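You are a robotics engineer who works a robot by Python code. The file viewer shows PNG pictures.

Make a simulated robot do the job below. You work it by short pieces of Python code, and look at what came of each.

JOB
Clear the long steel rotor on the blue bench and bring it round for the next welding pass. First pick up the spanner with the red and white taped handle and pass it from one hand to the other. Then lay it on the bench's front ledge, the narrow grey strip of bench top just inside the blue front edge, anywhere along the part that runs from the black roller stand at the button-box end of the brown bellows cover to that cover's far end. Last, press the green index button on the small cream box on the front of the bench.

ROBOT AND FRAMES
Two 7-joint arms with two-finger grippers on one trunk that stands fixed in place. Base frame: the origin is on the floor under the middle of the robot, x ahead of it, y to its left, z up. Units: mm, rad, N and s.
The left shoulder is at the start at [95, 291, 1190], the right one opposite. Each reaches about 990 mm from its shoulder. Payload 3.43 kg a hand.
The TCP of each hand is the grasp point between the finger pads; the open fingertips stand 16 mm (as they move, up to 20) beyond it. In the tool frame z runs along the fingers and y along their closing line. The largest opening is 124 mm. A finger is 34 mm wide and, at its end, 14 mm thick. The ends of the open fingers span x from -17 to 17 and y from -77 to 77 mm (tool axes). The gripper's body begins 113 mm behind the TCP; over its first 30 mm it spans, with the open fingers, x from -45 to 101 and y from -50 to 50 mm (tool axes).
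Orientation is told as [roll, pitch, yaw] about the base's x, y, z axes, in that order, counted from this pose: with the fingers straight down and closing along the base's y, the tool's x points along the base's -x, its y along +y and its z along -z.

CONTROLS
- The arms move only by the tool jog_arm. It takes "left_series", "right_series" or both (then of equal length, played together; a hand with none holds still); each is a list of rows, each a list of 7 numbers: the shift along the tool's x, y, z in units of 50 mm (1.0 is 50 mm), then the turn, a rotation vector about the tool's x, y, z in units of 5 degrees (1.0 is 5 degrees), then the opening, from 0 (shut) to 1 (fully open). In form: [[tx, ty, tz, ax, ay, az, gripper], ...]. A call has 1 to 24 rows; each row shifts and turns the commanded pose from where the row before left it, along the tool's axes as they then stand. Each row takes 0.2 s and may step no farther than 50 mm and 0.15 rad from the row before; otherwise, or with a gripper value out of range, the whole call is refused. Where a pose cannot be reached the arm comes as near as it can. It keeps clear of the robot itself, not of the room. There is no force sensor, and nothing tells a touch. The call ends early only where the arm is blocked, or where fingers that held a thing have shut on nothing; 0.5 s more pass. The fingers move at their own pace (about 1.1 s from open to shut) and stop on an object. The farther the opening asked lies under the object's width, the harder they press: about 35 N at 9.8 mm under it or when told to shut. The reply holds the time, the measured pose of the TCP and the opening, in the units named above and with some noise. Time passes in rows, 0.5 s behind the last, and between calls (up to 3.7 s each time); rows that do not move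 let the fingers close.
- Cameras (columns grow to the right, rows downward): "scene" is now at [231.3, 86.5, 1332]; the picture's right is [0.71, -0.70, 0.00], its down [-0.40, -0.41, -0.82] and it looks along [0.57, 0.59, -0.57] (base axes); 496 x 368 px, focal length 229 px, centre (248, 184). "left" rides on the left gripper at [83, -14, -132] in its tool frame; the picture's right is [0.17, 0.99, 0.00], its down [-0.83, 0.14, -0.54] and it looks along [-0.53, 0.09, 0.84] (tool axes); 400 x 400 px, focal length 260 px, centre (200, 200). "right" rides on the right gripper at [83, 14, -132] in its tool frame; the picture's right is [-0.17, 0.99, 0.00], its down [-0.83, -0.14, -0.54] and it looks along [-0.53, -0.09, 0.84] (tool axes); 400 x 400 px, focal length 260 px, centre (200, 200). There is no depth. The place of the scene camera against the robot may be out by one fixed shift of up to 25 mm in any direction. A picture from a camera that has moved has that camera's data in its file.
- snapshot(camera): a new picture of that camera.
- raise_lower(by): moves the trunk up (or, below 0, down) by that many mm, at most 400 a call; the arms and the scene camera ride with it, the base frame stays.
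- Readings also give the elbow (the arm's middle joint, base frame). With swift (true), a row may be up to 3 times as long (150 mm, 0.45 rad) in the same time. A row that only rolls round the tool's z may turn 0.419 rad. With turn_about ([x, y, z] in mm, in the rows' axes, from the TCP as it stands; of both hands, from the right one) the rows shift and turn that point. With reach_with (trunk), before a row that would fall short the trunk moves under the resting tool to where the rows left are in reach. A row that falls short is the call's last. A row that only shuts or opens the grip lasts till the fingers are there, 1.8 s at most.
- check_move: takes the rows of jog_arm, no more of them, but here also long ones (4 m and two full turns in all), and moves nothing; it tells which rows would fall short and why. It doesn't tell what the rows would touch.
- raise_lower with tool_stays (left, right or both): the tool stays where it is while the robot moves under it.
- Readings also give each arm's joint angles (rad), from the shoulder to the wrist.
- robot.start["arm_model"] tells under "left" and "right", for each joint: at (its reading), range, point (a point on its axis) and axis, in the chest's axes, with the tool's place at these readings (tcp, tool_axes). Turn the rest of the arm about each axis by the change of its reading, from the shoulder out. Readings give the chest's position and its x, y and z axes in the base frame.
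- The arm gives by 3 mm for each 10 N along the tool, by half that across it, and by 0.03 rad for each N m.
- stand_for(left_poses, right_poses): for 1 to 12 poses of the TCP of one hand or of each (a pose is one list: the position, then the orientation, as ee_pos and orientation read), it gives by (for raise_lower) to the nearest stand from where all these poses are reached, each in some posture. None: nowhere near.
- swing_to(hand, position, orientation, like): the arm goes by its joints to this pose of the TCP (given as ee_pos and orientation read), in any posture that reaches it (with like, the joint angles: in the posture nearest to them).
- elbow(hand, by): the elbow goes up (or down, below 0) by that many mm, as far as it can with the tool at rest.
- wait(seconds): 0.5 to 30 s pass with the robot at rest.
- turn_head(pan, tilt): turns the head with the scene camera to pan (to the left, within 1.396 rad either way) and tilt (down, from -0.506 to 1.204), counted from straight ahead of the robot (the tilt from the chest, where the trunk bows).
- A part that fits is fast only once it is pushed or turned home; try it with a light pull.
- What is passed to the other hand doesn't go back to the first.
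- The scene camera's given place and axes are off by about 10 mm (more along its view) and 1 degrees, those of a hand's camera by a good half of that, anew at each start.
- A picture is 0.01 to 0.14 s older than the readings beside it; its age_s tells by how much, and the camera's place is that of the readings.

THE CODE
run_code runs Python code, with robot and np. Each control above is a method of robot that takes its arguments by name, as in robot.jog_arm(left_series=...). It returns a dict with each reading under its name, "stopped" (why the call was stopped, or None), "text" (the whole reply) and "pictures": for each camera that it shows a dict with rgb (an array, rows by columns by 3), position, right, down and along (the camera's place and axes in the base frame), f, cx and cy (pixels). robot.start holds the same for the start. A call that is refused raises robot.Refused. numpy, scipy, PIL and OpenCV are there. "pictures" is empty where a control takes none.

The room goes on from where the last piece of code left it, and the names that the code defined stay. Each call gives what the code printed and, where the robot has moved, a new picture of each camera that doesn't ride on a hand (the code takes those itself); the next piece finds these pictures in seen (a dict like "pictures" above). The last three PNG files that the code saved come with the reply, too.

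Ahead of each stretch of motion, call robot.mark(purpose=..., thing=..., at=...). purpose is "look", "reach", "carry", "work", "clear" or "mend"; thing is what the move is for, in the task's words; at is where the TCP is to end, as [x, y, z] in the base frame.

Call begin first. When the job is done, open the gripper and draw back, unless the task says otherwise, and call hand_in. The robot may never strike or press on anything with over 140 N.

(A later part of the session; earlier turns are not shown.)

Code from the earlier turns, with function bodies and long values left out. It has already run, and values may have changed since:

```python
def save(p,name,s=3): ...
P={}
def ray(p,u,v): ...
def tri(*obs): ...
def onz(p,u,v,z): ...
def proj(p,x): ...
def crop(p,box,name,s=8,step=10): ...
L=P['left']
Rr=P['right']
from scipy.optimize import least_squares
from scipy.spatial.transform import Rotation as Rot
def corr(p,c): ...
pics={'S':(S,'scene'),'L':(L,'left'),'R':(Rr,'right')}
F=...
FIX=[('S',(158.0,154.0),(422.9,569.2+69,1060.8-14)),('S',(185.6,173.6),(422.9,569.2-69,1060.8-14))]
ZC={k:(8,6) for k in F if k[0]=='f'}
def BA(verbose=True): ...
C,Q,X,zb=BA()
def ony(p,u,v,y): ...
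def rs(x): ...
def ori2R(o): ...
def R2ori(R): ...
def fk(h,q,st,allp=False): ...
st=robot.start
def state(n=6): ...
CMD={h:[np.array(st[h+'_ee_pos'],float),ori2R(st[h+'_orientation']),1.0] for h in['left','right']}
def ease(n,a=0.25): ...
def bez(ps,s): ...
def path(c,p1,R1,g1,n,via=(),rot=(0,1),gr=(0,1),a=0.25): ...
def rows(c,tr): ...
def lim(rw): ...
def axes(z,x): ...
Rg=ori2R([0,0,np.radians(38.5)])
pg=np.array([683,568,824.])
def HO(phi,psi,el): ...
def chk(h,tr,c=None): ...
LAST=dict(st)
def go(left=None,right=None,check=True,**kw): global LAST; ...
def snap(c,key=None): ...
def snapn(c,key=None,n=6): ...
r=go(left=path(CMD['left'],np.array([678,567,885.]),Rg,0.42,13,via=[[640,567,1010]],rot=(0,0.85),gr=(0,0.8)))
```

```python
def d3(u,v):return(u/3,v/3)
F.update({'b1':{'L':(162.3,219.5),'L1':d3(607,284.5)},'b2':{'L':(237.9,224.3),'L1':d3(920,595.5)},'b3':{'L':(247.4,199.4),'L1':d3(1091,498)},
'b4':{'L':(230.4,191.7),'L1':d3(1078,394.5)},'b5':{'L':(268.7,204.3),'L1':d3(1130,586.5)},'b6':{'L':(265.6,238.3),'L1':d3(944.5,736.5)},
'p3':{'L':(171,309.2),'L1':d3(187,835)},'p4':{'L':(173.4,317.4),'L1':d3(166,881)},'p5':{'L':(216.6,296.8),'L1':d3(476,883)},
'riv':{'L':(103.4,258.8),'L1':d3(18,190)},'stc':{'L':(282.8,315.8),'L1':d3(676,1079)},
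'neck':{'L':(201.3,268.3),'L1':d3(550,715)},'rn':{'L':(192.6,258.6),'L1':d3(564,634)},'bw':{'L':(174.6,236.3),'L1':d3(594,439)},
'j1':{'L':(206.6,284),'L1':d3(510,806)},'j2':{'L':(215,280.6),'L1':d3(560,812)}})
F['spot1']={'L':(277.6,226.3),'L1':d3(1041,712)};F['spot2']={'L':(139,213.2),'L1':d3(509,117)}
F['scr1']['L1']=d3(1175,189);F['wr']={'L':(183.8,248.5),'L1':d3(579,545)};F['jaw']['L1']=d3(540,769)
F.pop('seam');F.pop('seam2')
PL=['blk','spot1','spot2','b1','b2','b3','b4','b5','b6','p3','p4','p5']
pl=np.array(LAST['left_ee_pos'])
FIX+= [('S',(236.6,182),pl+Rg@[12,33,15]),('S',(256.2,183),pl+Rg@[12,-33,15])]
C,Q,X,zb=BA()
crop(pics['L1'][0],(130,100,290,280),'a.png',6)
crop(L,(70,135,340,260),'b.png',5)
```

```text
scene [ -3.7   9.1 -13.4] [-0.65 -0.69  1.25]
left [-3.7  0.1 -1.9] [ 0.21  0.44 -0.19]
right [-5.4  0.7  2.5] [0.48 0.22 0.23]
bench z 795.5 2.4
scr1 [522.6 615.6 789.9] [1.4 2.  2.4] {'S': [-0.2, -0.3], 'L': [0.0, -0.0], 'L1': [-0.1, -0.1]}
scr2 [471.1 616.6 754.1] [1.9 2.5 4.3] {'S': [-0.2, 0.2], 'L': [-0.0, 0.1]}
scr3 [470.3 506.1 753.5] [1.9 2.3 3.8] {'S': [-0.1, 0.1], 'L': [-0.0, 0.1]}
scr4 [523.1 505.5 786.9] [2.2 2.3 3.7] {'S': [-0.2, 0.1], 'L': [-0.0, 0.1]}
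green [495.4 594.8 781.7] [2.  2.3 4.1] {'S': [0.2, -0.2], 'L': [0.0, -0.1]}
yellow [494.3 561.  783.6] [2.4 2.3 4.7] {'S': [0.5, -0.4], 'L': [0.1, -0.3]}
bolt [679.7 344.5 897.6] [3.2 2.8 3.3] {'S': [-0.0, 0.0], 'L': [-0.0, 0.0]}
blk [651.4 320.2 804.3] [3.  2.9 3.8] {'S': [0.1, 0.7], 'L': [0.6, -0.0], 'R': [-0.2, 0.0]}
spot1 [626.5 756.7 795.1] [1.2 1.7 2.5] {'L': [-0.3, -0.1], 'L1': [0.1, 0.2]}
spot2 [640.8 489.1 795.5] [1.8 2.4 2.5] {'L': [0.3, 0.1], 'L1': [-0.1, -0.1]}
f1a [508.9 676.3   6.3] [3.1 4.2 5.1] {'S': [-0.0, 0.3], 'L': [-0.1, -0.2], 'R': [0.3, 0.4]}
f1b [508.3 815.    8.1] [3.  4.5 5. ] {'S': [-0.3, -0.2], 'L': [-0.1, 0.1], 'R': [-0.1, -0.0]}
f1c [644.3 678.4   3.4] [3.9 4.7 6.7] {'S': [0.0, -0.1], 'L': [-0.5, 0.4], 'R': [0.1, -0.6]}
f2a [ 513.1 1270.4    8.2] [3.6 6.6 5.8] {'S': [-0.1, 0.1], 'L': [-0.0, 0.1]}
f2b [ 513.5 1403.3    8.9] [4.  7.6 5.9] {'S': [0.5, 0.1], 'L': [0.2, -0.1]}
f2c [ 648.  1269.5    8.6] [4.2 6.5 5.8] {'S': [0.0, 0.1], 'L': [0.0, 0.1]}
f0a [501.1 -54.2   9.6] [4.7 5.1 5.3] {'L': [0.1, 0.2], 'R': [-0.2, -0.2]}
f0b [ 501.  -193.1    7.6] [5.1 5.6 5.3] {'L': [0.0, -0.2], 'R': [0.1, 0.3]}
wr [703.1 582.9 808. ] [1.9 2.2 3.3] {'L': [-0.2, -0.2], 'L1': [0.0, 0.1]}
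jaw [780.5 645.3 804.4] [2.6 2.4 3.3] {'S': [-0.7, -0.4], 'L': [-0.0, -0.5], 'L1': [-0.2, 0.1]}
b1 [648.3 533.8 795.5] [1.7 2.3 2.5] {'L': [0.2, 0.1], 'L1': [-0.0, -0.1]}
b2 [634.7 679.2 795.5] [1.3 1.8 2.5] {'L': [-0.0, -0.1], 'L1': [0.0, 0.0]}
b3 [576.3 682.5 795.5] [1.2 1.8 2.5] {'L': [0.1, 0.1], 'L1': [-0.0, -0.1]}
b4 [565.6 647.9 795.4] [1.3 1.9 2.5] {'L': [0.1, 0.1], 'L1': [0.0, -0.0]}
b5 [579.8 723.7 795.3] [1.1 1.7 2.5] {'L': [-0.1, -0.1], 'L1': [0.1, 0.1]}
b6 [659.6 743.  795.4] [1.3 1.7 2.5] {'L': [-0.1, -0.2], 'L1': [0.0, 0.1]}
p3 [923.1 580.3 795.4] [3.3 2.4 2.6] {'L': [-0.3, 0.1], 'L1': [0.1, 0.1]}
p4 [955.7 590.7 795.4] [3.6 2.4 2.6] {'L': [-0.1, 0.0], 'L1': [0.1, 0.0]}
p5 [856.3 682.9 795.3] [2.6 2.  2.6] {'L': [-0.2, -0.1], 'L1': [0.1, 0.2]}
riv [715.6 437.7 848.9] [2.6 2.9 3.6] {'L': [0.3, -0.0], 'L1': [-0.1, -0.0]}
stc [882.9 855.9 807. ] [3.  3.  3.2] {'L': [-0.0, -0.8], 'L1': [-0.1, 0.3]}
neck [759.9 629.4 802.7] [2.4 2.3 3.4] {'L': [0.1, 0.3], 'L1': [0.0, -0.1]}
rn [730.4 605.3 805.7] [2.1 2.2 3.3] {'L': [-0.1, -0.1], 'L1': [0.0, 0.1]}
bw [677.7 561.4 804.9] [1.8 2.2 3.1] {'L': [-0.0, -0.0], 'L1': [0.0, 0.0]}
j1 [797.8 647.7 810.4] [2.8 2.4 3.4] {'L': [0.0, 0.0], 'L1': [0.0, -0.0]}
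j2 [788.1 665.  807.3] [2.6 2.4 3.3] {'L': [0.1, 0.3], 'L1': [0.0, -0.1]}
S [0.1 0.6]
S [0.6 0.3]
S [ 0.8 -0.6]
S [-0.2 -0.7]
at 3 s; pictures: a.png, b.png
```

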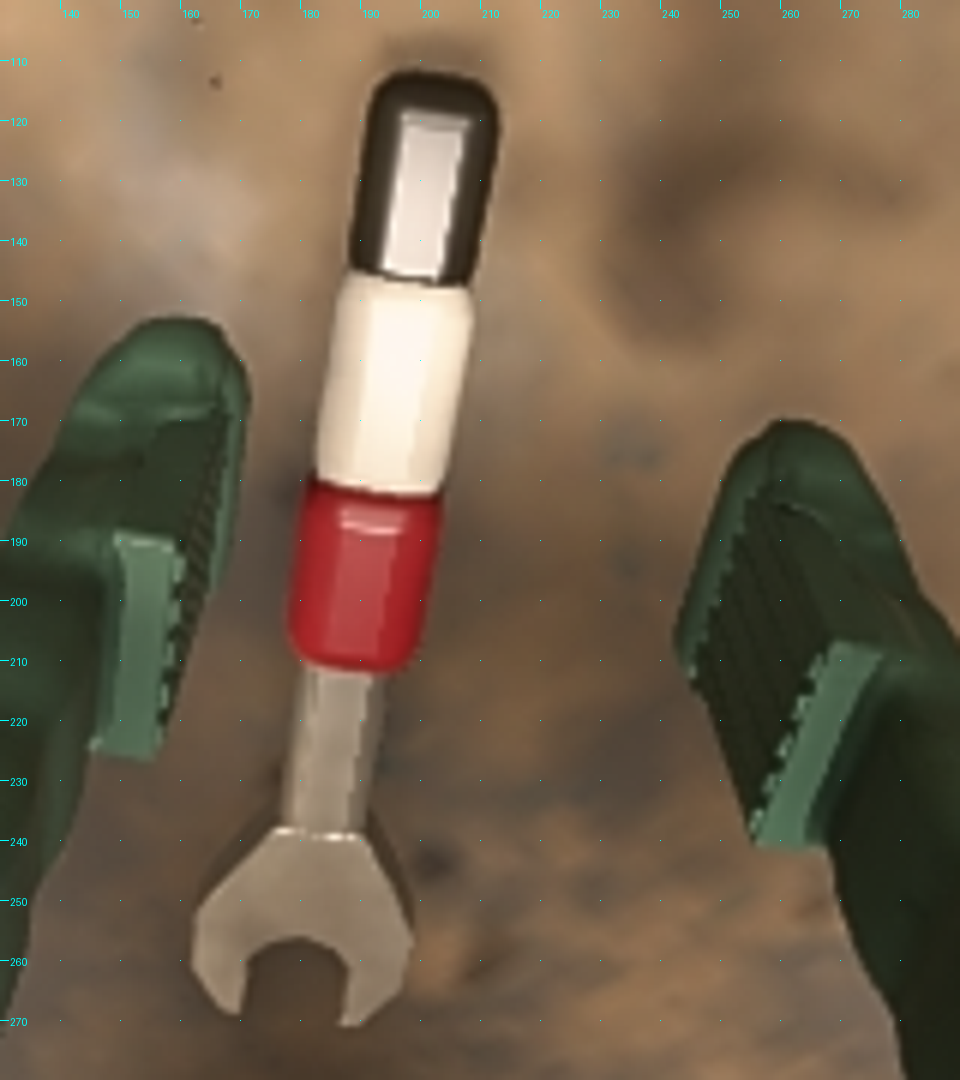

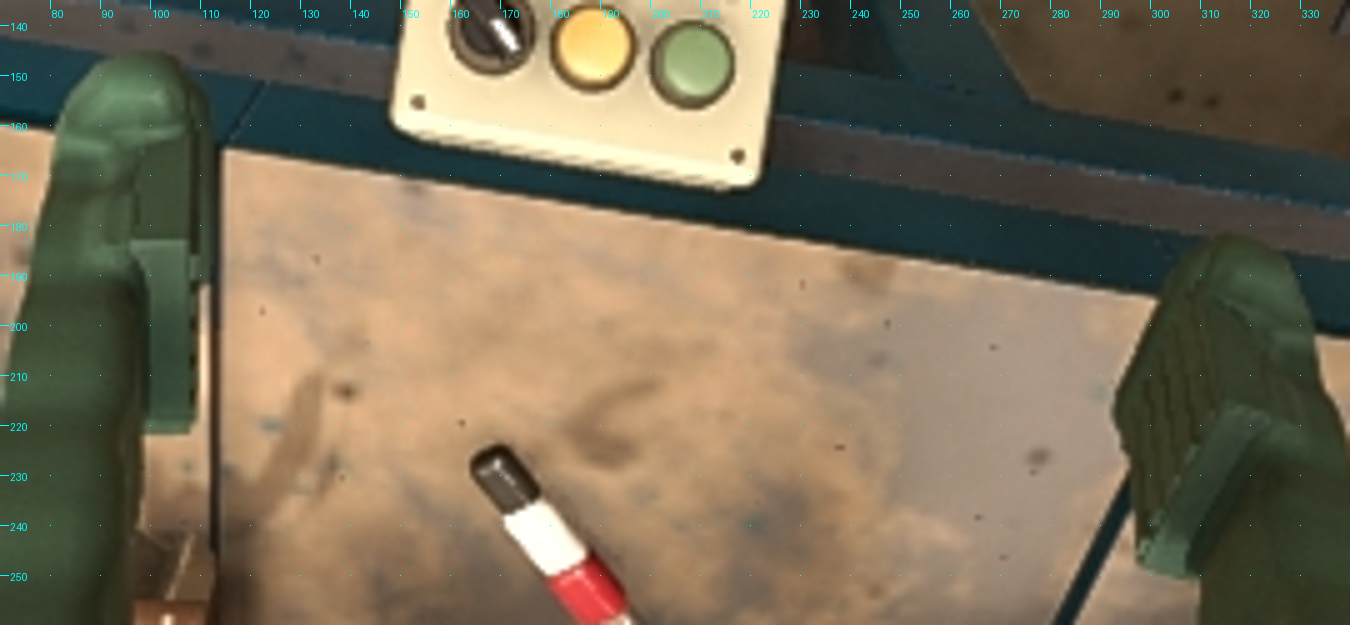

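```python
PAD={'L':(np.array(st['left_ee_pos']),ori2R(st['left_orientation']),124,[(109,183.2),(314,215.6),(109,221.5),(297,248.5)]),
'L1':(pl,ori2R(LAST['left_orientation']),52.1,[(160.5,190),(267.5,206.6),(156.5,226.5),(254.5,240.5)]),
'R':(np.array(st['right_ee_pos']),ori2R(st['right_orientation']),124,[(96,207.5),(314.5,176),(112.5,242),(312,217)])}
for k,(p_,R_,w,_) in PAD.items():
    q=pics[k][0];print(k,R_.T@(q['position']-p_),(R_.T@np.array([q['right'],q['down'],q['along']]).T).T.round(4).tolist())
MNT={}
for h,s_ in(('left',1),('right',-1)):
    M=np.array([[0.1645*s_,0.9864,0],[-0.8305,0.1385*s_,-0.5395],[-0.5322,0.0887*s_,0.842]]).T;U,_,Vt=np.linalg.svd(M)
    MNT[h]=(np.array([82.7,-13.8*s_,-132.4]),U@Vt)
def toolof(p,h):
    M=np.array([p['right'],p['down'],p['along']]).T;R=M@MNT[h][1].T;return np.array(p['position'])-R@MNT[h][0],R
def toolcam(h,c):
    p=dict(P[h]);p['position']=MNT[h][0];p['right'],p['down'],p['along']=MNT[h][1].T;return corr(p,c)
PL=['spot1','spot2','b1','b2','b3','b4','b5','b6','p3','p4','p5']
def BA(show=()):
    names=list(F);cams=['scene','left','right'];pk=list(PAD)
    x0=np.concatenate([np.zeros(18),[800]]+[tri(*[(pics[k][0],*uv) for k,uv in F[n].items()])[0] for n in names]+[[12,0],[-15]*len(pk)])
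    o=19+3*len(names)
    def res(x):
        C={c:x[6*i:6*i+6] for i,c in enumerate(cams)}
        Q={k:corr(p,C[c]) for k,(p,c) in pics.items()}
        r=[C['scene'][:3]/15,C['scene'][3:]/0.015,C['left'][:3]/4,C['left'][3:]/0.008,C['right'][:3]/4,C['right'][3:]/0.008,[x[o+1]/0.7]]
        for i,n in enumerate(names):
            X=x[19+3*i:22+3*i]
            for k,uv in F[n].items(): r.append((proj(Q[k],X)-uv)/0.5)
            if n in ZC:r.append([(X[2]-ZC[n][0])/ZC[n][1]])
            if n in PL:r.append([(X[2]-x[18])/1])
        for k,uv,X in FIX:r.append((proj(Q[k],X)-uv)/1.0)
        for j,k in enumerate(pk):
            h=pics[k][1];tc=toolcam(h,C[h]);w=PAD[k][2]
            for (sx,sy),uv in zip([(1,-1),(1,1),(-1,-1),(-1,1)],PAD[k][3]):
                r.append((proj(tc,[sx*x[o],sy*(w/2+x[o+1]),x[o+2+j]])-uv)/0.7)
        r.append([(x[o+2+pk.index('L')]-x[o+2+pk.index('R')])/0.3])
        return np.concatenate(r)
    s=least_squares(res,x0,loss='soft_l1',x_scale='jac');x=s.x
    C={c:x[6*i:6*i+6] for i,c in enumerate(cams)}
    Q={k:corr(p,C[c]) for k,(p,c) in pics.items()}
    X={n:x[19+3*i:22+3*i] for i,n in enumerate(names)}
    sd=np.sqrt(np.diag(np.linalg.inv(s.jac.T@s.jac)))
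    for c in cams:print(c,C[c][:3].round(1),np.degrees(C[c][3:]).round(2))
    print('bench z',x[18].round(1),sd[18].round(1),'pads',x[o:].round(1),'cost',s.cost)
    for i,n in enumerate(names):
        e={k:(proj(Q[k],X[n])-uv).round(1).tolist() for k,uv in F[n].items()}
        if n in show or np.abs(list(e.values())).max()>1.2:print(n,X[n].round(1),sd[19+3*i:22+3*i].round(1),e)
    return C,Q,X,x[18]
C,Q,X,zb=BA(['bw','wr','rn','neck','jaw','blk','green','scr1','scr2','scr3','scr4'])
for uv in[(202.6,118),(198.5,146.5),(191.5,185),(183,238.5),(180,256),(190,130),(211.5,132),(179.5,195),(202,197)]:
    x=onz(Q['L1'],*uv,zb+12);print(uv,x,(Rg.T@(x-pl)).round(1))
```

```text
L [  81.62031849  -13.48149329 -133.71844655] [[0.1658, 0.9861, 0.0015], [-0.8294, 0.1402, -0.5407], [-0.5335, 0.0883, 0.8413]]
L1 [  83.09559187  -13.38852672 -130.57691206] [[0.1664, 0.986, -0.0008], [-0.8306, 0.1396, -0.539], [-0.5315, 0.0903, 0.8423]]
R [  82.71185865   11.81729406 -132.7       ] [[-0.1638, 0.9865, -0.0003], [-0.8308, -0.1382, -0.5392], [-0.5319, -0.0881, 0.8422]]
scene [-12.5   9.1 -21.4] [-0.73  0.02  1.01]
left [ -7.4  -7.9 -13.2] [-0.37 -0.12 -0.14]
right [-1.  -3.3 -9.7] [-0.05 -0.67  0.1 ]
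bench z 796.4 3.0 pads [14.1  2.4 -9.3 -9.5 -9.3] cost 86.722540393998
scr1 [518.5 606.9 790.3] [1.5 1.4 3. ] {'S': [0.2, 0.6], 'L': [-0.2, -0.0], 'L1': [0.1, 0.2]}
scr2 [464.7 607.5 760.2] [2.5 1.9 5.2] {'S': [-0.6, 0.3], 'L': [-0.1, 0.3]}
scr3 [462.9 497.1 761.4] [2.4 1.6 4.2] {'S': [-0.4, 0.3], 'L': [-0.1, 0.2]}
scr4 [515.4 496.3 794.6] [2.6 1.6 4. ] {'S': [-0.3, 0.3], 'L': [-0.1, 0.2]}
green [488.9 585.7 787.7] [2.2 1.7 3.8] {'S': [-0.0, 0.0], 'L': [-0.0, 0.0]}
blk [637.8 312.7 820.1] [2.9 1.6 3.7] {'S': [-0.7, -0.1], 'L': [-0.0, -0.1], 'R': [-0.1, 0.2]}
wr [702.3 572.8 809.7] [1.8 2.  4.1] {'L': [-0.3, -0.4], 'L1': [0.0, 0.2]}
jaw [781.6 636.3 807.1] [2.2 2.2 3.7] {'S': [0.3, -0.5], 'L': [-0.0, -0.4], 'L1': [0.0, 0.1]}
neck [760.9 620.2 804.7] [2.1 2.2 3.9] {'L': [0.1, 0.3], 'L1': [0.0, -0.1]}
rn [730.5 595.7 807.4] [1.9 2.  3.8] {'L': [-0.1, -0.2], 'L1': [0.0, 0.1]}
bw [676.  550.9 806.6] [1.6 1.8 3.7] {'L': [-0.3, -0.2], 'L1': [0.0, 0.1]}
(202.6, 118) [656.3 534.6 808.4] [ 36.8 -11.2  77.9]
(198.5, 146.5) [675.3 550.7 808.4] [ 11.9 -10.5  77.9]
(191.5, 185) [706.2 574.9 808.4] [-27.3 -10.8  77.9]
(183, 238.5) [759.1 618.1 808.4] [-95.6  -9.9  77.9]
(180, 256) [780.2 635.  808.4] [-122.7   -9.8   77.9]
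(190, 130) [670.8 535.  808.4] [ 25.2 -20.   77.9]
(211.5, 132) [658.5 548.4 808.4] [26.5 -1.8 77.9]
(179.5, 195) [722.6 575.3 808.4] [-40.4 -20.7  77.9]
(202, 197) [707.8 591.7 808.4] [-39.1   1.4  77.9]
at 3 s; pictures: none, as the robot has not moved
```

```python
SYM=[('left',(109,183.2),(314,215.6),(12,-12)),('left',(109,221.5),(297,248.5),(-12,-12)),
('left',(160.5,190),(267.5,206.6),(12,-12)),('left',(156.5,226.5),(254.5,240.5),(-12,-12)),
('right',(96,207.5),(314.5,176),(12,-12)),('right',(112.5,242),(312,217),(-12,-12)),
('left',(80.3,358),(370,383),(18,-108)),('right',(47.5,384),(380,361),(18,-108))]
def BA(show=()):
    names=list(F);cams=['scene','left','right']
    x0=np.concatenate([np.zeros(18),[800]]+[tri(*[(pics[k][0],*uv) for k,uv in F[n].items()])[0] for n in names]+[[s[3][0],40,s[3][1]] for s in SYM])
    o=19+3*len(names)
    def res(x):
        C={c:x[6*i:6*i+6] for i,c in enumerate(cams)}
        Q={k:corr(p,C[c]) for k,(p,c) in pics.items()}
        r=[C['scene'][:3]/15,C['scene'][3:]/0.015,C['left'][:3]/4,C['left'][3:]/0.008,C['right'][:3]/4,C['right'][3:]/0.008]
        for i,n in enumerate(names):
            X=x[19+3*i:22+3*i]
            for k,uv in F[n].items(): r.append((proj(Q[k],X)-uv)/0.5)
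            if n in ZC:r.append([(X[2]-ZC[n][0])/ZC[n][1]])
            if n in PL:r.append([(X[2]-x[18])/1])
        for k,uv,X in FIX:r.append((proj(Q[k],X)-uv)/1.0)
        Y=x[o:].reshape(-1,3)
        for y,(h,a,b,pr) in zip(Y,SYM):
            tc=toolcam(h,C[h]);sg=0.7 if pr[1]>-50 else 3
            r+= [(proj(tc,y*[1,-1,1])-a)/sg,(proj(tc,y)-b)/sg,(y[[0,2]]-pr)/6]
        for j in(0,2,4):r.append((Y[j]-Y[j+1]*[-1,1,1])/0.5)
        r.append((Y[0]-Y[4])/0.5)
        return np.concatenate(r)
    s=least_squares(res,x0,loss='soft_l1',x_scale='jac');x=s.x
    C={c:x[6*i:6*i+6] for i,c in enumerate(cams)}
    Q={k:corr(p,C[c]) for k,(p,c) in pics.items()}
    X={n:x[19+3*i:22+3*i] for i,n in enumerate(names)}
    sd=np.sqrt(np.diag(np.linalg.inv(s.jac.T@s.jac)))
    for c in cams:print(c,C[c][:3].round(1),np.degrees(C[c][3:]).round(2))
    print('bench z',x[18].round(1),sd[18].round(1),'pads',x[o:].reshape(-1,3).round(1).tolist(),'cost',s.cost)
    for i,n in enumerate(names):
        e={k:(proj(Q[k],X[n])-uv).round(1).tolist() for k,uv in F[n].items()}
        if n in show or np.abs(list(e.values())).max()>1.2:print(n,X[n].round(1),sd[19+3*i:22+3*i].round(1),e)
    return C,Q,X,x[18]
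C,Q,X,zb=BA(['bw','wr','rn','neck','jaw','blk','green','scr1','scr2','scr3','scr4'])
tp,tR=toolof(pics['L1'][0],'left');print(tp,R2ori(tR),toolof(L,'left')[0],toolof(Rr,'right')[0])
for uv in[(202.6,118),(198.5,146.5),(191.5,185),(183,238.5),(180,256),(190,130),(211.5,132),(179.5,195),(202,197)]:
    x=onz(Q['L1'],*uv,zb+12);print(uv,x,(tR.T@(x-tp)).round(1))
```

```text
scene [ -3.5   8.7 -13.9] [-0.72 -0.63  0.92]
left [-7.1 -2.7 -3.4] [-0.03  0.4  -0.53]
right [-3.   1.9  2.3] [ 0.21  0.03 -0.12]
bench z 793.1 2.0 pads [[12.6, 56.5, -16.0], [-12.7, 56.5, -16.0], [12.6, 29.7, -14.4], [-12.6, 29.7, -14.4], [12.6, 57.0, -16.2], [-12.6, 57.1, -16.2], [14.8, 38.4, -101.2], [12.8, 40.2, -101.3]] cost 20.526637403283296
scr1 [523.  611.6 787.6] [1. 1. 2.] {'S': [0.2, 0.2], 'L': [-0.1, -0.0], 'L1': [0.1, 0.1]}
scr2 [470.  611.8 756. ] [1.8 1.4 4.1] {'S': [-0.3, 0.2], 'L': [-0.1, 0.2]}
scr3 [469.5 501.7 756. ] [1.7 1.2 3.3] {'S': [-0.1, 0.1], 'L': [-0.0, 0.1]}
scr4 [522.  501.5 789.3] [1.9 1.2 3.2] {'S': [-0.2, 0.2], 'L': [-0.0, 0.1]}
green [494.2 590.2 783.6] [1.8 1.3 3.6] {'S': [0.2, -0.1], 'L': [0.0, -0.1]}
blk [648.9 317.9 810. ] [2.  1.4 2.5] {'S': [-0.2, 0.4], 'L': [0.0, -0.1], 'R': [0.0, 0.3]}
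wr [705.1 579.7 806.2] [1.3 1.5 3.2] {'L': [-0.3, -0.3], 'L1': [0.0, 0.2]}
jaw [782.8 643.  803.2] [1.9 1.9 3. ] {'S': [-0.1, -0.3], 'L': [-0.1, -0.4], 'L1': [-0.1, 0.1]}
neck [762.4 626.9 801. ] [1.8 1.8 3.2] {'L': [0.1, 0.3], 'L1': [0.0, -0.2]}
rn [732.7 602.4 803.9] [1.5 1.6 3.1] {'L': [-0.1, -0.2], 'L1': [0.0, 0.1]}
bw [679.5 557.8 803.1] [1.1 1.3 2.9] {'L': [-0.1, -0.1], 'L1': [0.0, 0.1]}
[677.29237825 566.51318539 884.42942547] [ 0.0027555  -0.00234256  0.67288385] [ 424.18341074  569.45476434 1062.22724627] [ 426.341867     74.51953068 1002.36515994]
(202.6, 118) [660.2 541.5 805.1] [29.1 -9.1 79.2]
(198.5, 146.5) [678.8 557.5 805.1] [ 4.6 -8.2 79.3]
(191.5, 185) [708.9 581.7 805.1] [-34.   -8.   79.4]
(183, 238.5) [760.4 624.6 805.1] [-101.    -6.6   79.6]
(180, 256) [780.9 641.3 805.1] [-127.5   -6.3   79.6]
(190, 130) [674.5 542.1 805.1] [ 17.6 -17.6  79.2]
(211.5, 132) [662.2 555.2 805.1] [19.   0.3 79.3]
(179.5, 195) [725.  582.2 805.1] [-46.9 -17.7  79.4]
(202, 197) [710.3 598.3 805.1] [-45.4   4.1  79.4]
at 3 s; pictures: none, as the robot has not moved
```

```python
Rg=ori2R([0,0,np.radians(39.3)]);pg=np.array([686.8,564.8,814.5])
robot.mark(purpose='reach',thing='spanner with the red and white taped handle',at=pg.tolist())
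r=go(left=path(CMD['left'],pg,Rg,0.34,5,via=[pg+[0,0,35]]))
if r:
    p=snapn('left','L2',3);save(p,'left.png',3)
    p=snapn('scene',None,3);crop(p,(200,100,310,240),'a.png',7)
    print(toolof(pics['L2'][0],'left')[0])
```

```text
left 5 (np.float64(18.8), np.float64(0.004))
left err [0.2 1.3 1.3] [-0.1 -0.1 -0.3]
stopped: None
t: 4.5
left_ee_pos: [687.0, 566.1, 815.8]
left_orientation: [-0.002, -0.001, 0.681]
left_width: 42.8
left_joint angles: [-0.77, 2.513, 0.634, 0.902, -0.979, 0.613, 2.635]
left_elbow: [415.8, 505.2, 1232.1]
right_ee_pos: [425.9, 76.1, 1002.4]
right_orientation: [0.0, -0.002, -0.001]
right_width: 124.1
right_joint angles: [2.583, -0.136, -1.587, 1.724, -1.428, 0.403, -2.827]
right_elbow: [435.7, -206.6, 1346.9]
left joints allow a turn about the tool's z of: [5.76, -0.698]
trunk travel left (down, up): [-343.0, 248.0]
chest position: [78.5, -0.3, 1201.4]
chest axes: [[0.8323, 0.0002, -0.5543], [0.0, 1.0, 0.0004], [0.5543, -0.0003, 0.8323]]
head pan, tilt: [0.796, 0.607]
[688.28573389 563.99469473 817.78261242]
at 5 s; pictures: scene, left.png, a.png
```

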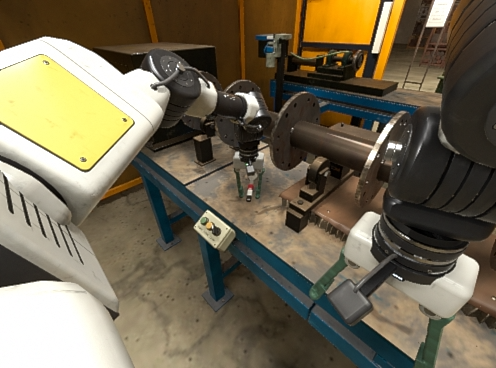

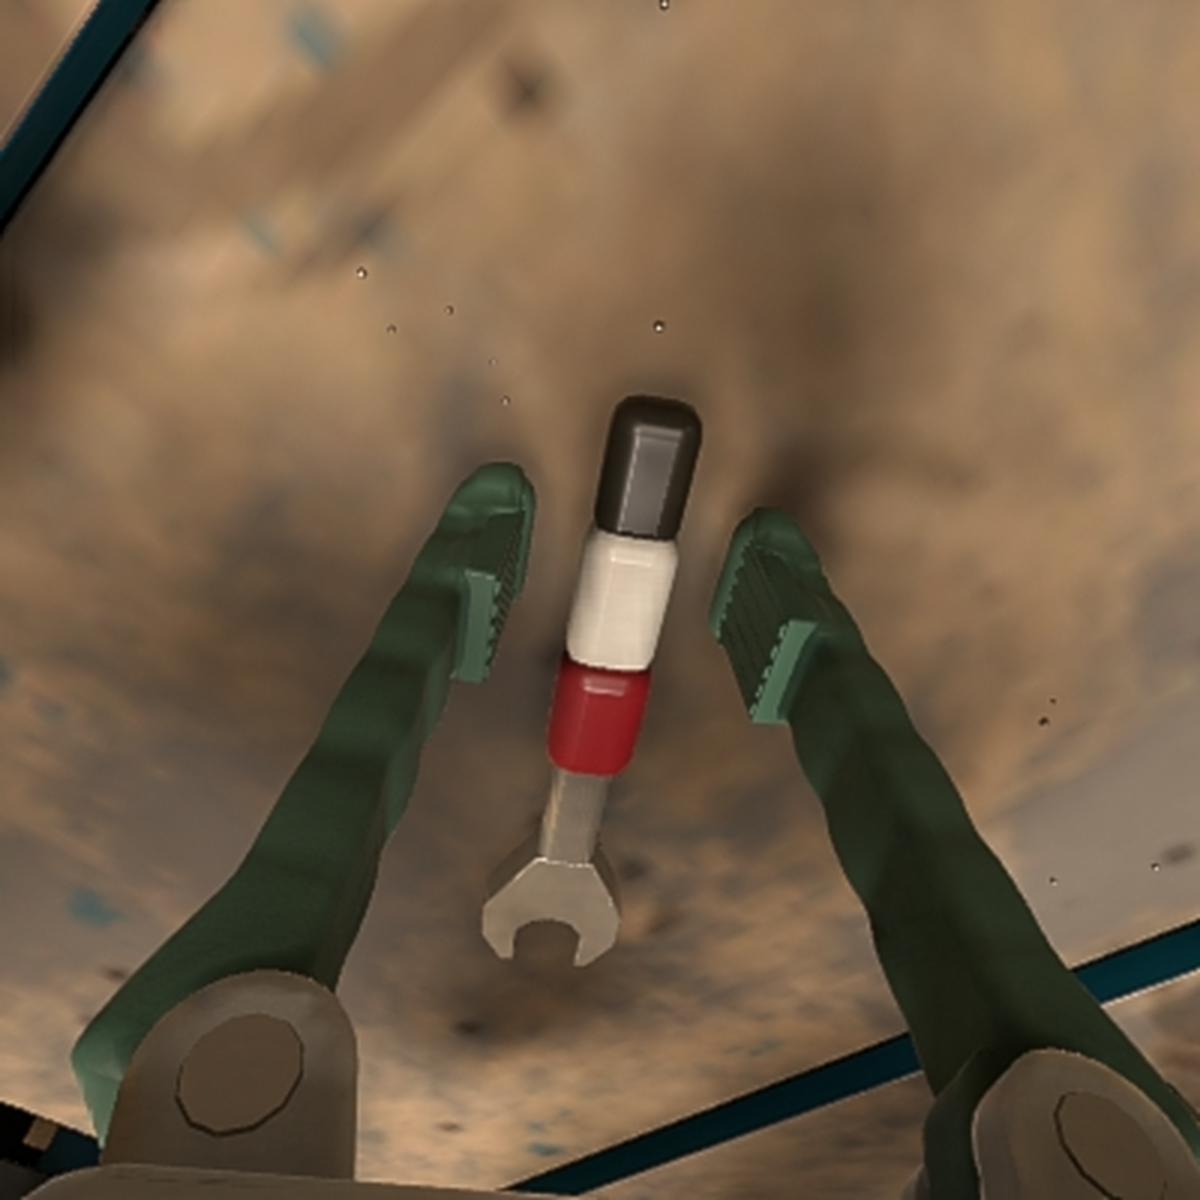

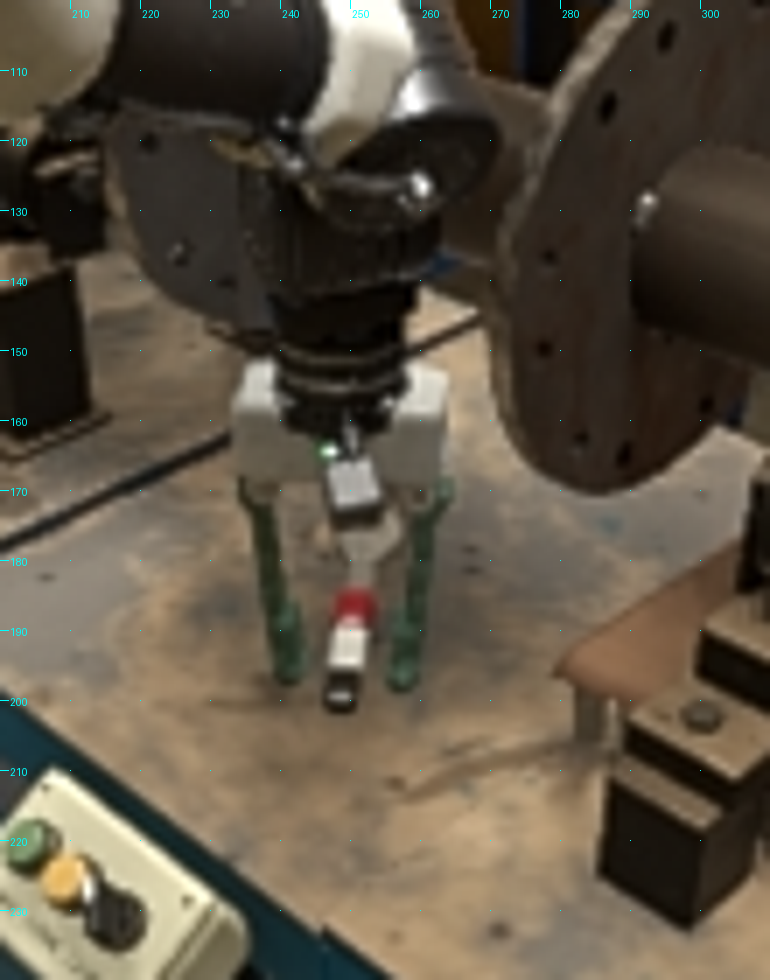

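```python
for n,uv in {'b1':(659,326.5),'b2':(1043.5,721),'spot2':(525,90),'spot1':(1178,853),'b6':(1053,881),'p5':(468,1027),'p3':(117,973),'neck':(567,862),'jaw':(550,920),'j1':(508,959),'j2':(576,965),'bw':(635,536),'wr':(607,668),'rn':(583,773)}.items():F[n]['L2']=d3(*uv)
for n,a,b in[('c1',(394.5,247),(361,273)),('c2',(415.5,289),(391,329)),('c3',(457,274),(449,310)),('c4',(498,341),(505,401)),('c5',(601,61),(664,4)),('c6',(1024,722),(1155,867))]:
    F[n]={'L1':d3(*a),'L2':d3(*b)};PL.append(n)
def settle(k,*ps):
    p,h=pics[k];t=toolof(p,h)[0];p['position']=p['position']+np.mean([t,*ps],0)-t
settle('L',st['left_ee_pos'],[423.7,569.3,1061.2]);settle('L1',pl,[678,567,885.]);settle('L2',LAST['left_ee_pos'],pg);settle('R',st['right_ee_pos'],LAST['right_ee_pos'])
C,Q,X,zb=BA(['bw','wr','rn','neck','jaw','j1','j2','blk','green','scr1','scr2','scr3','scr4'])
tp,tR=toolof(pics['L2'][0],'left');print(tp)
for n in['bw','wr','rn','neck','jaw','b1']:print(n,(tR.T@(X[n]-tp)).round(1))
tc=toolcam('left',C['left'])
print('tip',ony(tc,712/3,625/3,21.4),ony(tc,735/3,530/3,21.4),ony(tc,534/3,495/3,-21.4))
```

```text
scene [ -2.9  10.  -12.3] [-0.6  -0.75  0.97]
left [-7.7 -2.6 -3.5] [-0.13  0.62 -0.54]
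right [-3.4  2.1  2.9] [ 0.18  0.21 -0.14]
bench z 792.4 2.0 pads [[12.6, 56.4, -16.5], [-12.6, 56.4, -16.5], [12.5, 29.7, -14.9], [-12.6, 29.7, -15.0], [12.6, 56.6, -16.5], [-12.6, 56.8, -16.5], [14.0, 38.8, -101.2], [13.8, 39.2, -101.6]] cost 34.929494538730125
scr1 [522.7 612.6 787.6] [0.9 0.9 2.1] {'S': [0.2, 0.3], 'L': [-0.1, -0.0], 'L1': [0.1, 0.1]}
scr2 [469.6 612.8 756.4] [1.8 1.4 4.3] {'S': [-0.4, 0.2], 'L': [-0.1, 0.2]}
scr3 [469.4 502.9 756.1] [1.6 1.1 3.4] {'S': [-0.2, 0.1], 'L': [-0.0, 0.1]}
scr4 [521.8 502.6 789.3] [1.9 1.1 3.3] {'S': [-0.2, 0.2], 'L': [-0.0, 0.1]}
green [493.9 591.2 783.9] [1.8 1.2 3.5] {'S': [0.1, -0.1], 'L': [0.0, -0.1]}
blk [648.7 319.8 810.1] [1.9 1.2 2.3] {'S': [-0.3, 0.2], 'L': [-0.0, 0.0], 'R': [-0.0, 0.1]}
wr [707.  581.5 803.9] [1.1 1.3 2.6] {'L': [-0.2, -0.3], 'L1': [-0.2, 0.1], 'L2': [0.1, 0.0]}
jaw [784.3 645.2 802.5] [1.4 1.6 2.4] {'S': [0.1, -0.3], 'L': [0.0, -0.2], 'L1': [0.2, -0.0], 'L2': [-0.1, 0.0]}
neck [762.2 628.2 802.4] [1.4 1.6 2.5] {'L': [0.0, 0.8], 'L1': [0.7, -0.0], 'L2': [-0.3, -0.1]}
rn [734.5 604.2 803. ] [1.3 1.5 2.6] {'L': [-0.1, 0.2], 'L1': [-0.2, 0.3], 'L2': [0.2, -0.3]}
bw [680.5 559.1 801.8] [0.9 1.2 2.6] {'L': [-0.1, -0.0], 'L1': [0.3, 0.0], 'L2': [-0.2, 0.0]}
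j1 [805.3 649.1 805. ] [2.2 2.2 2.8] {'L': [0.4, 0.1], 'L1': [-0.5, -0.5], 'L2': [0.2, 0.2]}
j2 [792.  665.5 804.6] [2.  2.1 2.7] {'L': [0.3, 0.3], 'L1': [0.5, -0.7], 'L2': [-0.4, 0.2]}
[687.3619113  564.96489824 816.02753747]
bw [ 9.1 -0.2 14.2]
wr [-25.6   0.4  12.2]
rn [-61.3   0.7  13.2]
neck [-97.9   1.8  13.8]
jaw [-125.8    1.    13.9]
b1 [50.4 -3.4 23.6]
tip [-8.84425239 21.4        11.56411593] [13.18468944 21.4        16.45853802] [ 171.73677902  -21.4        -314.98689986]
at 5 s; pictures: none, as the robot has not moved
```

```python
pg=pg+[0,0,-3]
robot.mark(purpose='reach',thing='spanner with the red and white taped handle',at=pg.tolist())
r=go(left=[[pg,Rg,0.25],[pg,Rg,0.12],[pg,Rg,0.0]])
p=snapn('left','L3',2);save(p,'left.png',3)
def planHO(H,phi,psi,el,n=20):
    RL,RRt,a,hd=HO(phi,psi,el);H=np.array(H,float);G=H+44*hd
    tl=path(CMD['left'],H,RL,0,n,via=[pg+[-10,0,130],[470,560,1010]],rot=(0.2,1))
    trr=path(CMD['right'],G-95*a,RRt,0.45,n,rot=(0,0.9))
    return tl,trr,G,a,RRt
for H,phi,psi,el in [((450,320,1000),25,-8,15),((450,320,1000),30,-10,10),((450,300,1000),30,-10,15),((440,280,1000),30,-15,15),((450,300,1000),35,-15,10)]:
    tl,trr,G,a,RRt=planHO(H,phi,psi,el)
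    ex=[[G-24*a,RRt,.4],[G-90*a,RRt,.4],[np.array([570,0,920.]),ori2R([0,0,-np.pi/2]),0],[np.array([600,0,830.]),ori2R([0,0,-np.pi/2]),0]]
    print(H,phi,psi,el,robot.check_move(left_series=rows(CMD['left'],tl+[tl[-1]]*4),right_series=rows(CMD['right'],trr+ex))['text'],lim(rows(CMD['left'],tl)),lim(rows(CMD['right'],trr)))
```

```text
left 3 (np.float64(3.0), np.float64(0.0))
left err [1.1 0.6 3.6] [ 0.2 -0.2 -0.2]
stopped: None
t: 5.9
left_ee_pos: [687.9, 565.4, 815.1]
left_orientation: [0.0, -0.005, 0.683]
left_width: 20.8
left_joint angles: [-0.771, 2.512, 0.637, 0.908, -0.977, 0.606, 2.639]
left_elbow: [415.8, 505.2, 1232.1]
right_ee_pos: [425.9, 75.9, 1002.3]
right_orientation: [0.0, -0.002, -0.001]
right_width: 124.1
right_joint angles: [2.583, -0.136, -1.587, 1.724, -1.428, 0.403, -2.827]
right_elbow: [435.7, -206.6, 1346.9]
left joints allow a turn about the tool's z of: [5.76, -0.698]
trunk travel left (down, up): [-343.0, 248.0]
chest position: [78.5, -0.5, 1201.4]
chest axes: [[0.8322, 0.0003, -0.5544], [0.0, 1.0, 0.0005], [0.5544, -0.0004, 0.8322]]
head pan, tilt: [0.796, 0.607]
(450, 320, 1000) 25 -8 15 right hand would fall short: row 24 (row 24: the arm would meet the robot's body; short by 22.0 mm and 0.0 rad; another posture of the arm reaches the last pose; with reach_with the robot looks for a place from which the rows are in reach) (np.float64(30.7), np.float64(0.113)) (np.float64(11.1), np.float64(0.14))
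(450, 320, 1000) 30 -10 10 every row is in reach (np.float64(30.7), np.float64(0.119)) (np.float64(10.7), np.float64(0.137))
(450, 300, 1000) 30 -10 15 every row is in reach (np.float64(31.7), np.float64(0.112)) (np.float64(9.9), np.float64(0.142))
(440, 280, 1000) 30 -15 15 right hand would fall short: row 15, 16, 17, 18, 19, 20, 22 (row 15: joint 3, 7 at its end (1 is at the shoulder); short by 9.0 mm and 0.157 rad; another posture of the arm reaches the last pose; with reach_with the robot looks for a place from which the rows are in reach) (np.float64(33.1), np.float64(0.114)) (np.float64(8.3), np.float64(0.144))
(450, 300, 1000) 35 -15 10 right hand would fall short: row 23 (row 23: the arm would meet the robot's body; short by 4.0 mm and 0.035 rad; another posture of the arm reaches the last pose; with reach_with the robot looks for a place from which the rows are in reach) (np.float64(31.7), np.float64(0.119)) (np.float64(9.3), np.float64(0.141))
at 6 s; pictures: scene, left.png
```

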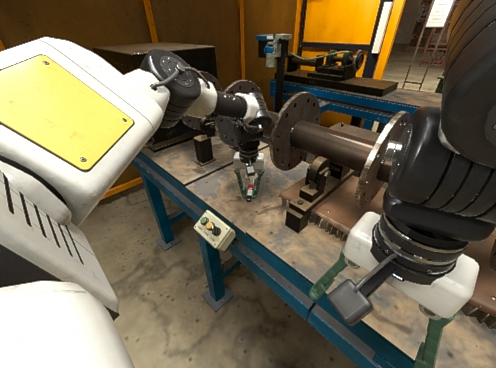

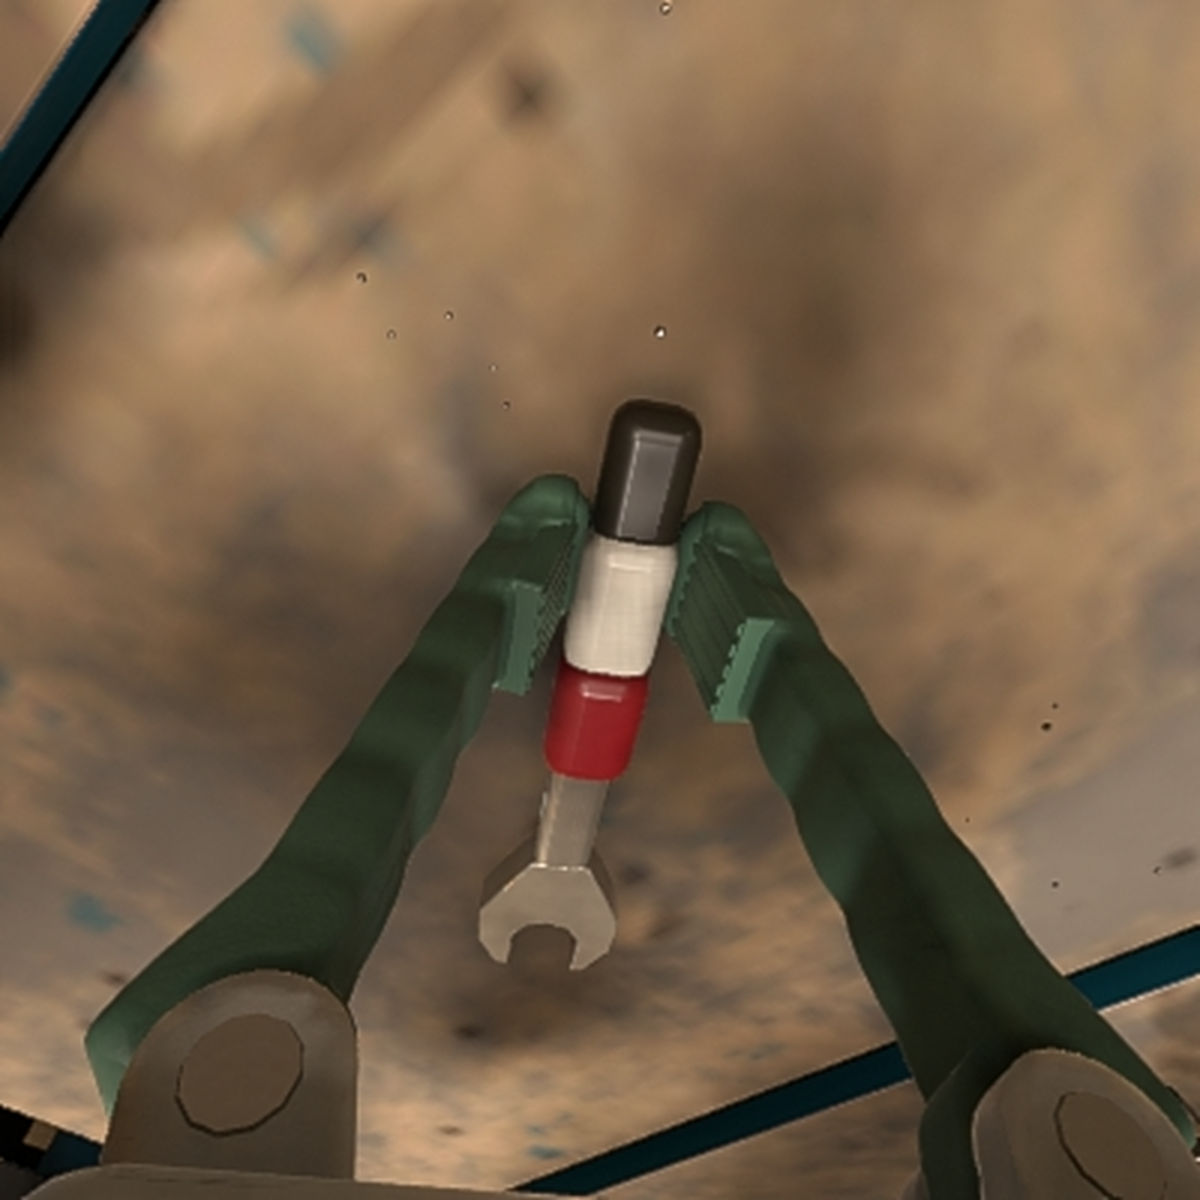

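```python
H=np.array([450,320,1000.])
robot.mark(purpose='carry',thing='spanner with the red and white taped handle',at=H.tolist())
r=go(left=path(CMD['left'],np.array([655,560,895.]),Rg,0,5,via=[pg+[0,0,55]]))
p=snapn('left','L4',2);save(p,'left.png',3)
```

```text
left 5 (np.float64(24.3), np.float64(0.0))
left err [-0.3  0.2  0.4] [ 0.  -0.1 -0.1]
stopped: None
t: 7.4
left_ee_pos: [654.7, 560.2, 895.4]
left_orientation: [-0.001, -0.002, 0.684]
left_width: 20.8
left_joint angles: [-0.565, 2.389, 0.717, 1.14, -1.175, 0.501, 2.611]
left_elbow: [373.9, 539.8, 1289.4]
right_ee_pos: [426.9, 76.7, 1001.8]
right_orientation: [0.0, 0.0, -0.001]
right_width: 124.1
right_joint angles: [2.581, -0.136, -1.587, 1.724, -1.428, 0.401, -2.827]
right_elbow: [438.4, -205.8, 1346.0]
left joints allow a turn about the tool's z of: [5.934, -0.524]
trunk travel left (down, up): [-343.0, 248.0]
chest position: [79.1, 0.1, 1202.4]
chest axes: [[0.8319, -0.0001, -0.555], [0.0, 1.0, -0.0002], [0.555, 0.0002, 0.8319]]
head pan, tilt: [0.796, 0.607]
at 7 s; pictures: scene, left.png
```

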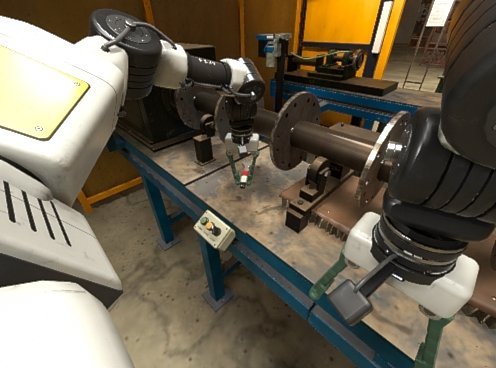

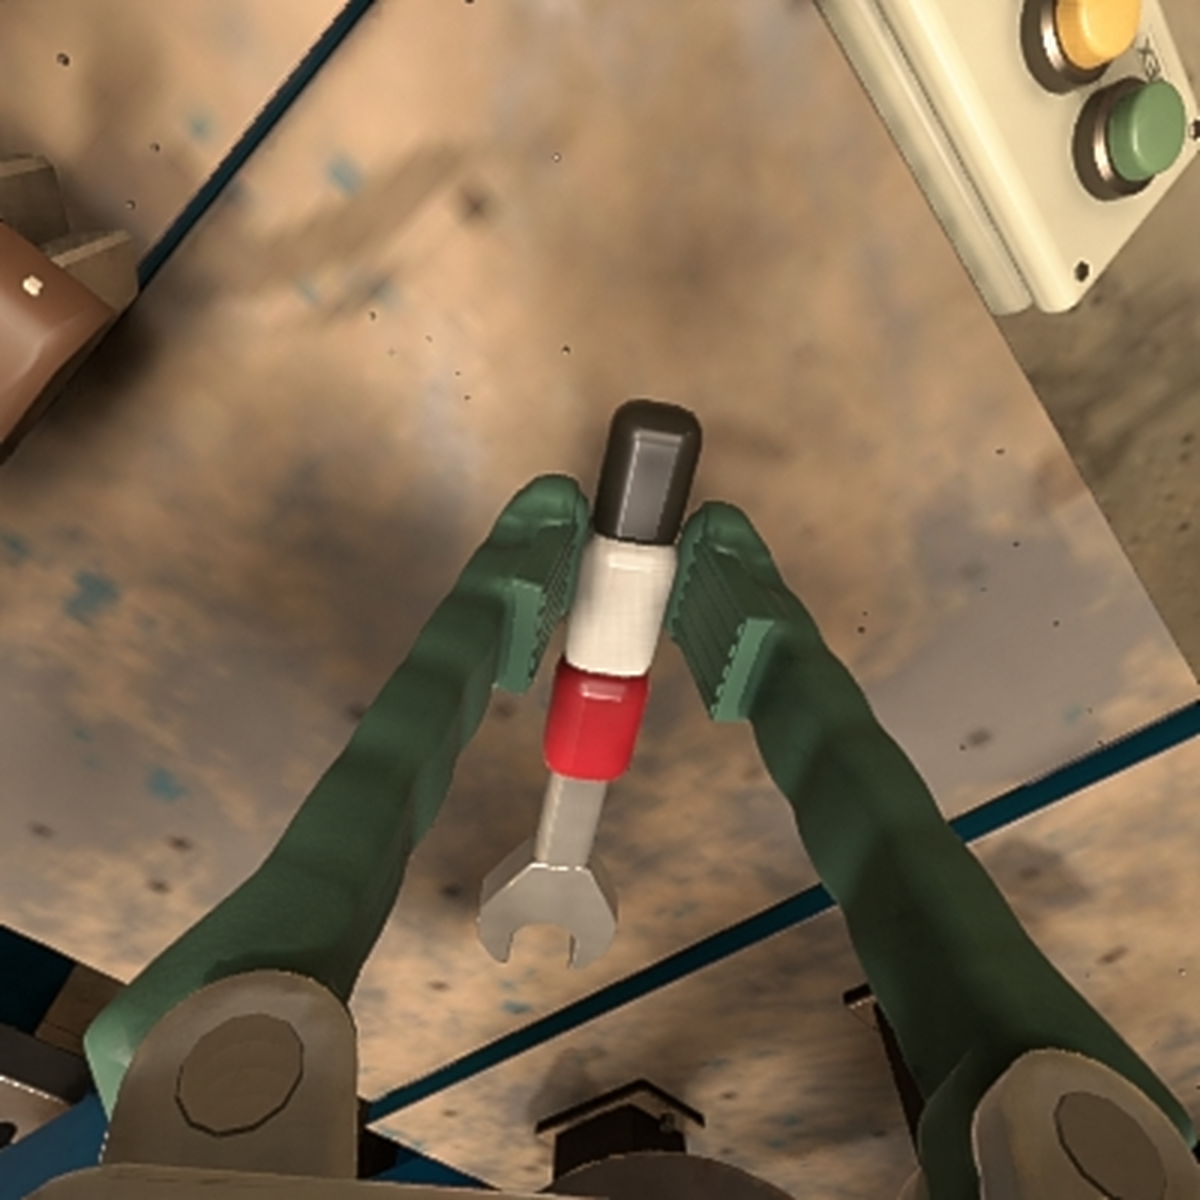

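```python
def dbox(p,lo,hi):return np.linalg.norm(np.maximum(np.maximum(np.array(lo)-p,p-np.array(hi)),0))
def clear(p):
    rr=np.hypot(p[0]-817,p[2]-1031);d=[rr-42]
    for y in[995,731,468,204,-60,-324]:d.append(np.hypot(max(rr-127,0),max(abs(p[1]-y-6)-8,0)))
    d+=[dbox(p,[543,-2000,0],[1100,2000,810]),dbox(p,[645,315,800],[1000,385,905]),dbox(p,[705,315,800],[1000,385,1010]),dbox(p,[460,495,720],[545,625,795]),dbox(p,[690,-900,800],[1000,445,850])]
    return min(d)
BODY=[((0,0,10),25),((0,0,-60),50),((0,0,-130),55),((85,0,-135),32),((0,0,-190),45),((0,0,-250),65)]
def minclear(tr,extra=()):
    return [int(min(clear(p+R@np.array(b))-rad for p,R,_ in tr)) for b,rad in BODY+list(extra)]
def planHO(H,phi,psi,el,n=20):
    RL,RRt,a,hd=HO(phi,psi,el);H=np.array(H,float);G=H+44*hd
    tl=path(CMD['left'],H,RL,0,n,via=[[H[0]+10,540,H[2]-10]],rot=(0.05,1))
    trr=path(CMD['right'],G-90*a,RRt,0.42,n,rot=(0,0.92))
    return tl,trr,G,a,RRt
for H,phi,psi,el in [((450,320,1000),30,-10,10),((490,320,1010),30,-10,15),((520,320,1020),30,-10,15),((520,320,1020),25,-10,15),((520,300,1020),25,-15,15),((520,300,1020),30,-15,15)]:
    tl,trr,G,a,RRt=planHO(H,phi,psi,el)
    ex=[[G-24*a,RRt,.4],[G-90*a,RRt,.4],[np.array([570,0,920.]),ori2R([0,0,-np.pi/2]),0],[np.array([600,0,830.]),ori2R([0,0,-np.pi/2]),0]]
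    print(H,phi,psi,el,robot.check_move(left_series=rows(CMD['left'],tl+[tl[-1]]*4),right_series=rows(CMD['right'],trr+ex))['text'][:200],minclear(tl,[((-125,0,14),25)]),minclear(trr+ex[:2]))
```

```text
(450, 320, 1000) 30 -10 10 right hand would fall short: row 23 (row 23: the arm would meet the robot's body; short by 6.0 mm and 0.035 rad; another posture of the arm reaches the last pose; with reach_with the robot looks for a [51, 44, 31, 73, 45, 42, 47] [143, 113, 104, 207, 112, 92]
(490, 320, 1010) 30 -10 15 right hand would fall short: row 23 (row 23: the arm would meet the robot's body; short by 3.0 mm and 0.017 rad; another posture of the arm reaches the last pose; with reach_with the robot looks for a [51, 44, 31, 73, 45, 41, 29] [118, 95, 77, 173, 77, 50]
(520, 320, 1020) 30 -10 15 right hand would fall short: row 24 (row 24: the arm would meet the robot's body; short by 22.0 mm and 0.0 rad; another posture of the arm reaches the last pose; with reach_with the robot looks for a  [51, 43, 30, 73, 45, 41, 22] [101, 95, 78, 164, 75, 43]
(520, 320, 1020) 25 -10 15 right hand would fall short: row 23 (row 23: the arm would meet the robot's body; short by 3.0 mm and 0.017 rad; another posture of the arm reaches the last pose; with reach_with the robot looks for a [51, 43, 30, 73, 45, 41, 28] [103, 96, 81, 162, 78, 46]
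(520, 300, 1020) 25 -15 15 every row is in reach [51, 43, 30, 73, 45, 41, 24] [108, 104, 85, 172, 85, 59]
(520, 300, 1020) 30 -15 15 every row is in reach [51, 43, 30, 73, 45, 41, 18] [106, 101, 82, 174, 83, 57]
at 7 s; pictures: scene
```

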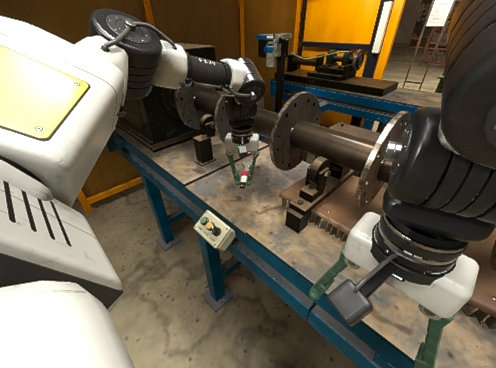

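```python
H=np.array([510,300,1022.]);HP=(25,-14,15)
tl,trr,G,a,RRt=planHO(H,*HP,n=21)
RL,RRt,a,hd=HO(*HP)
print(minclear(tl,[((-125,0,14),25)]))
robot.mark(purpose='carry',thing='spanner, to pass it from the left hand to the right',at=H.tolist())
r=go(left=tl,right=trr)
if r:
    save(snapn('left','L5',2),'left.png',2);save(snapn('right','R5',2),'right.png',3);save(snapn('scene','S5',2),'scene.png',3)
```

```text
[51, 43, 30, 73, 45, 41, 29]
left 21 (np.float64(22.7), np.float64(0.093))
right 21 (np.float64(10.8), np.float64(0.132))
left err [2.9 0.9 0.3] [-0.   0.1 -0.1]
right err [ 2.1 -0.5  0.4] [-0.   0.1 -0.2]
stopped: None
t: 12.2
left_ee_pos: [512.9, 300.9, 1022.3]
left_orientation: [-1.284, 0.422, -0.126]
left_width: 20.8
left_joint angles: [-0.815, 1.95, 1.182, 1.649, -0.595, 1.274, 2.777]
left_elbow: [263.2, 633.6, 1207.4]
right_ee_pos: [530.9, 210.2, 981.1]
right_orientation: [1.858, 0.422, -0.127]
right_width: 52.8
right_joint angles: [1.946, 0.068, -2.332, 1.6, 1.075, -0.126, -2.983]
right_elbow: [469.4, -292.4, 1091.5]
left joints allow a turn about the tool's z of: [6.283, -0.524]
right joints allow a turn about the tool's z of: [6.283, 0.0]
trunk travel left (down, up): [-343.0, 248.0]
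chest position: [78.6, -0.2, 1202.8]
chest axes: [[0.8323, 0.0, -0.5543], [0.0, 1.0, 0.0], [0.5543, 0.0, 0.8323]]
head pan, tilt: [0.796, 0.607]
at 12 s; pictures: scene, left.png, right.png, scene.png
```

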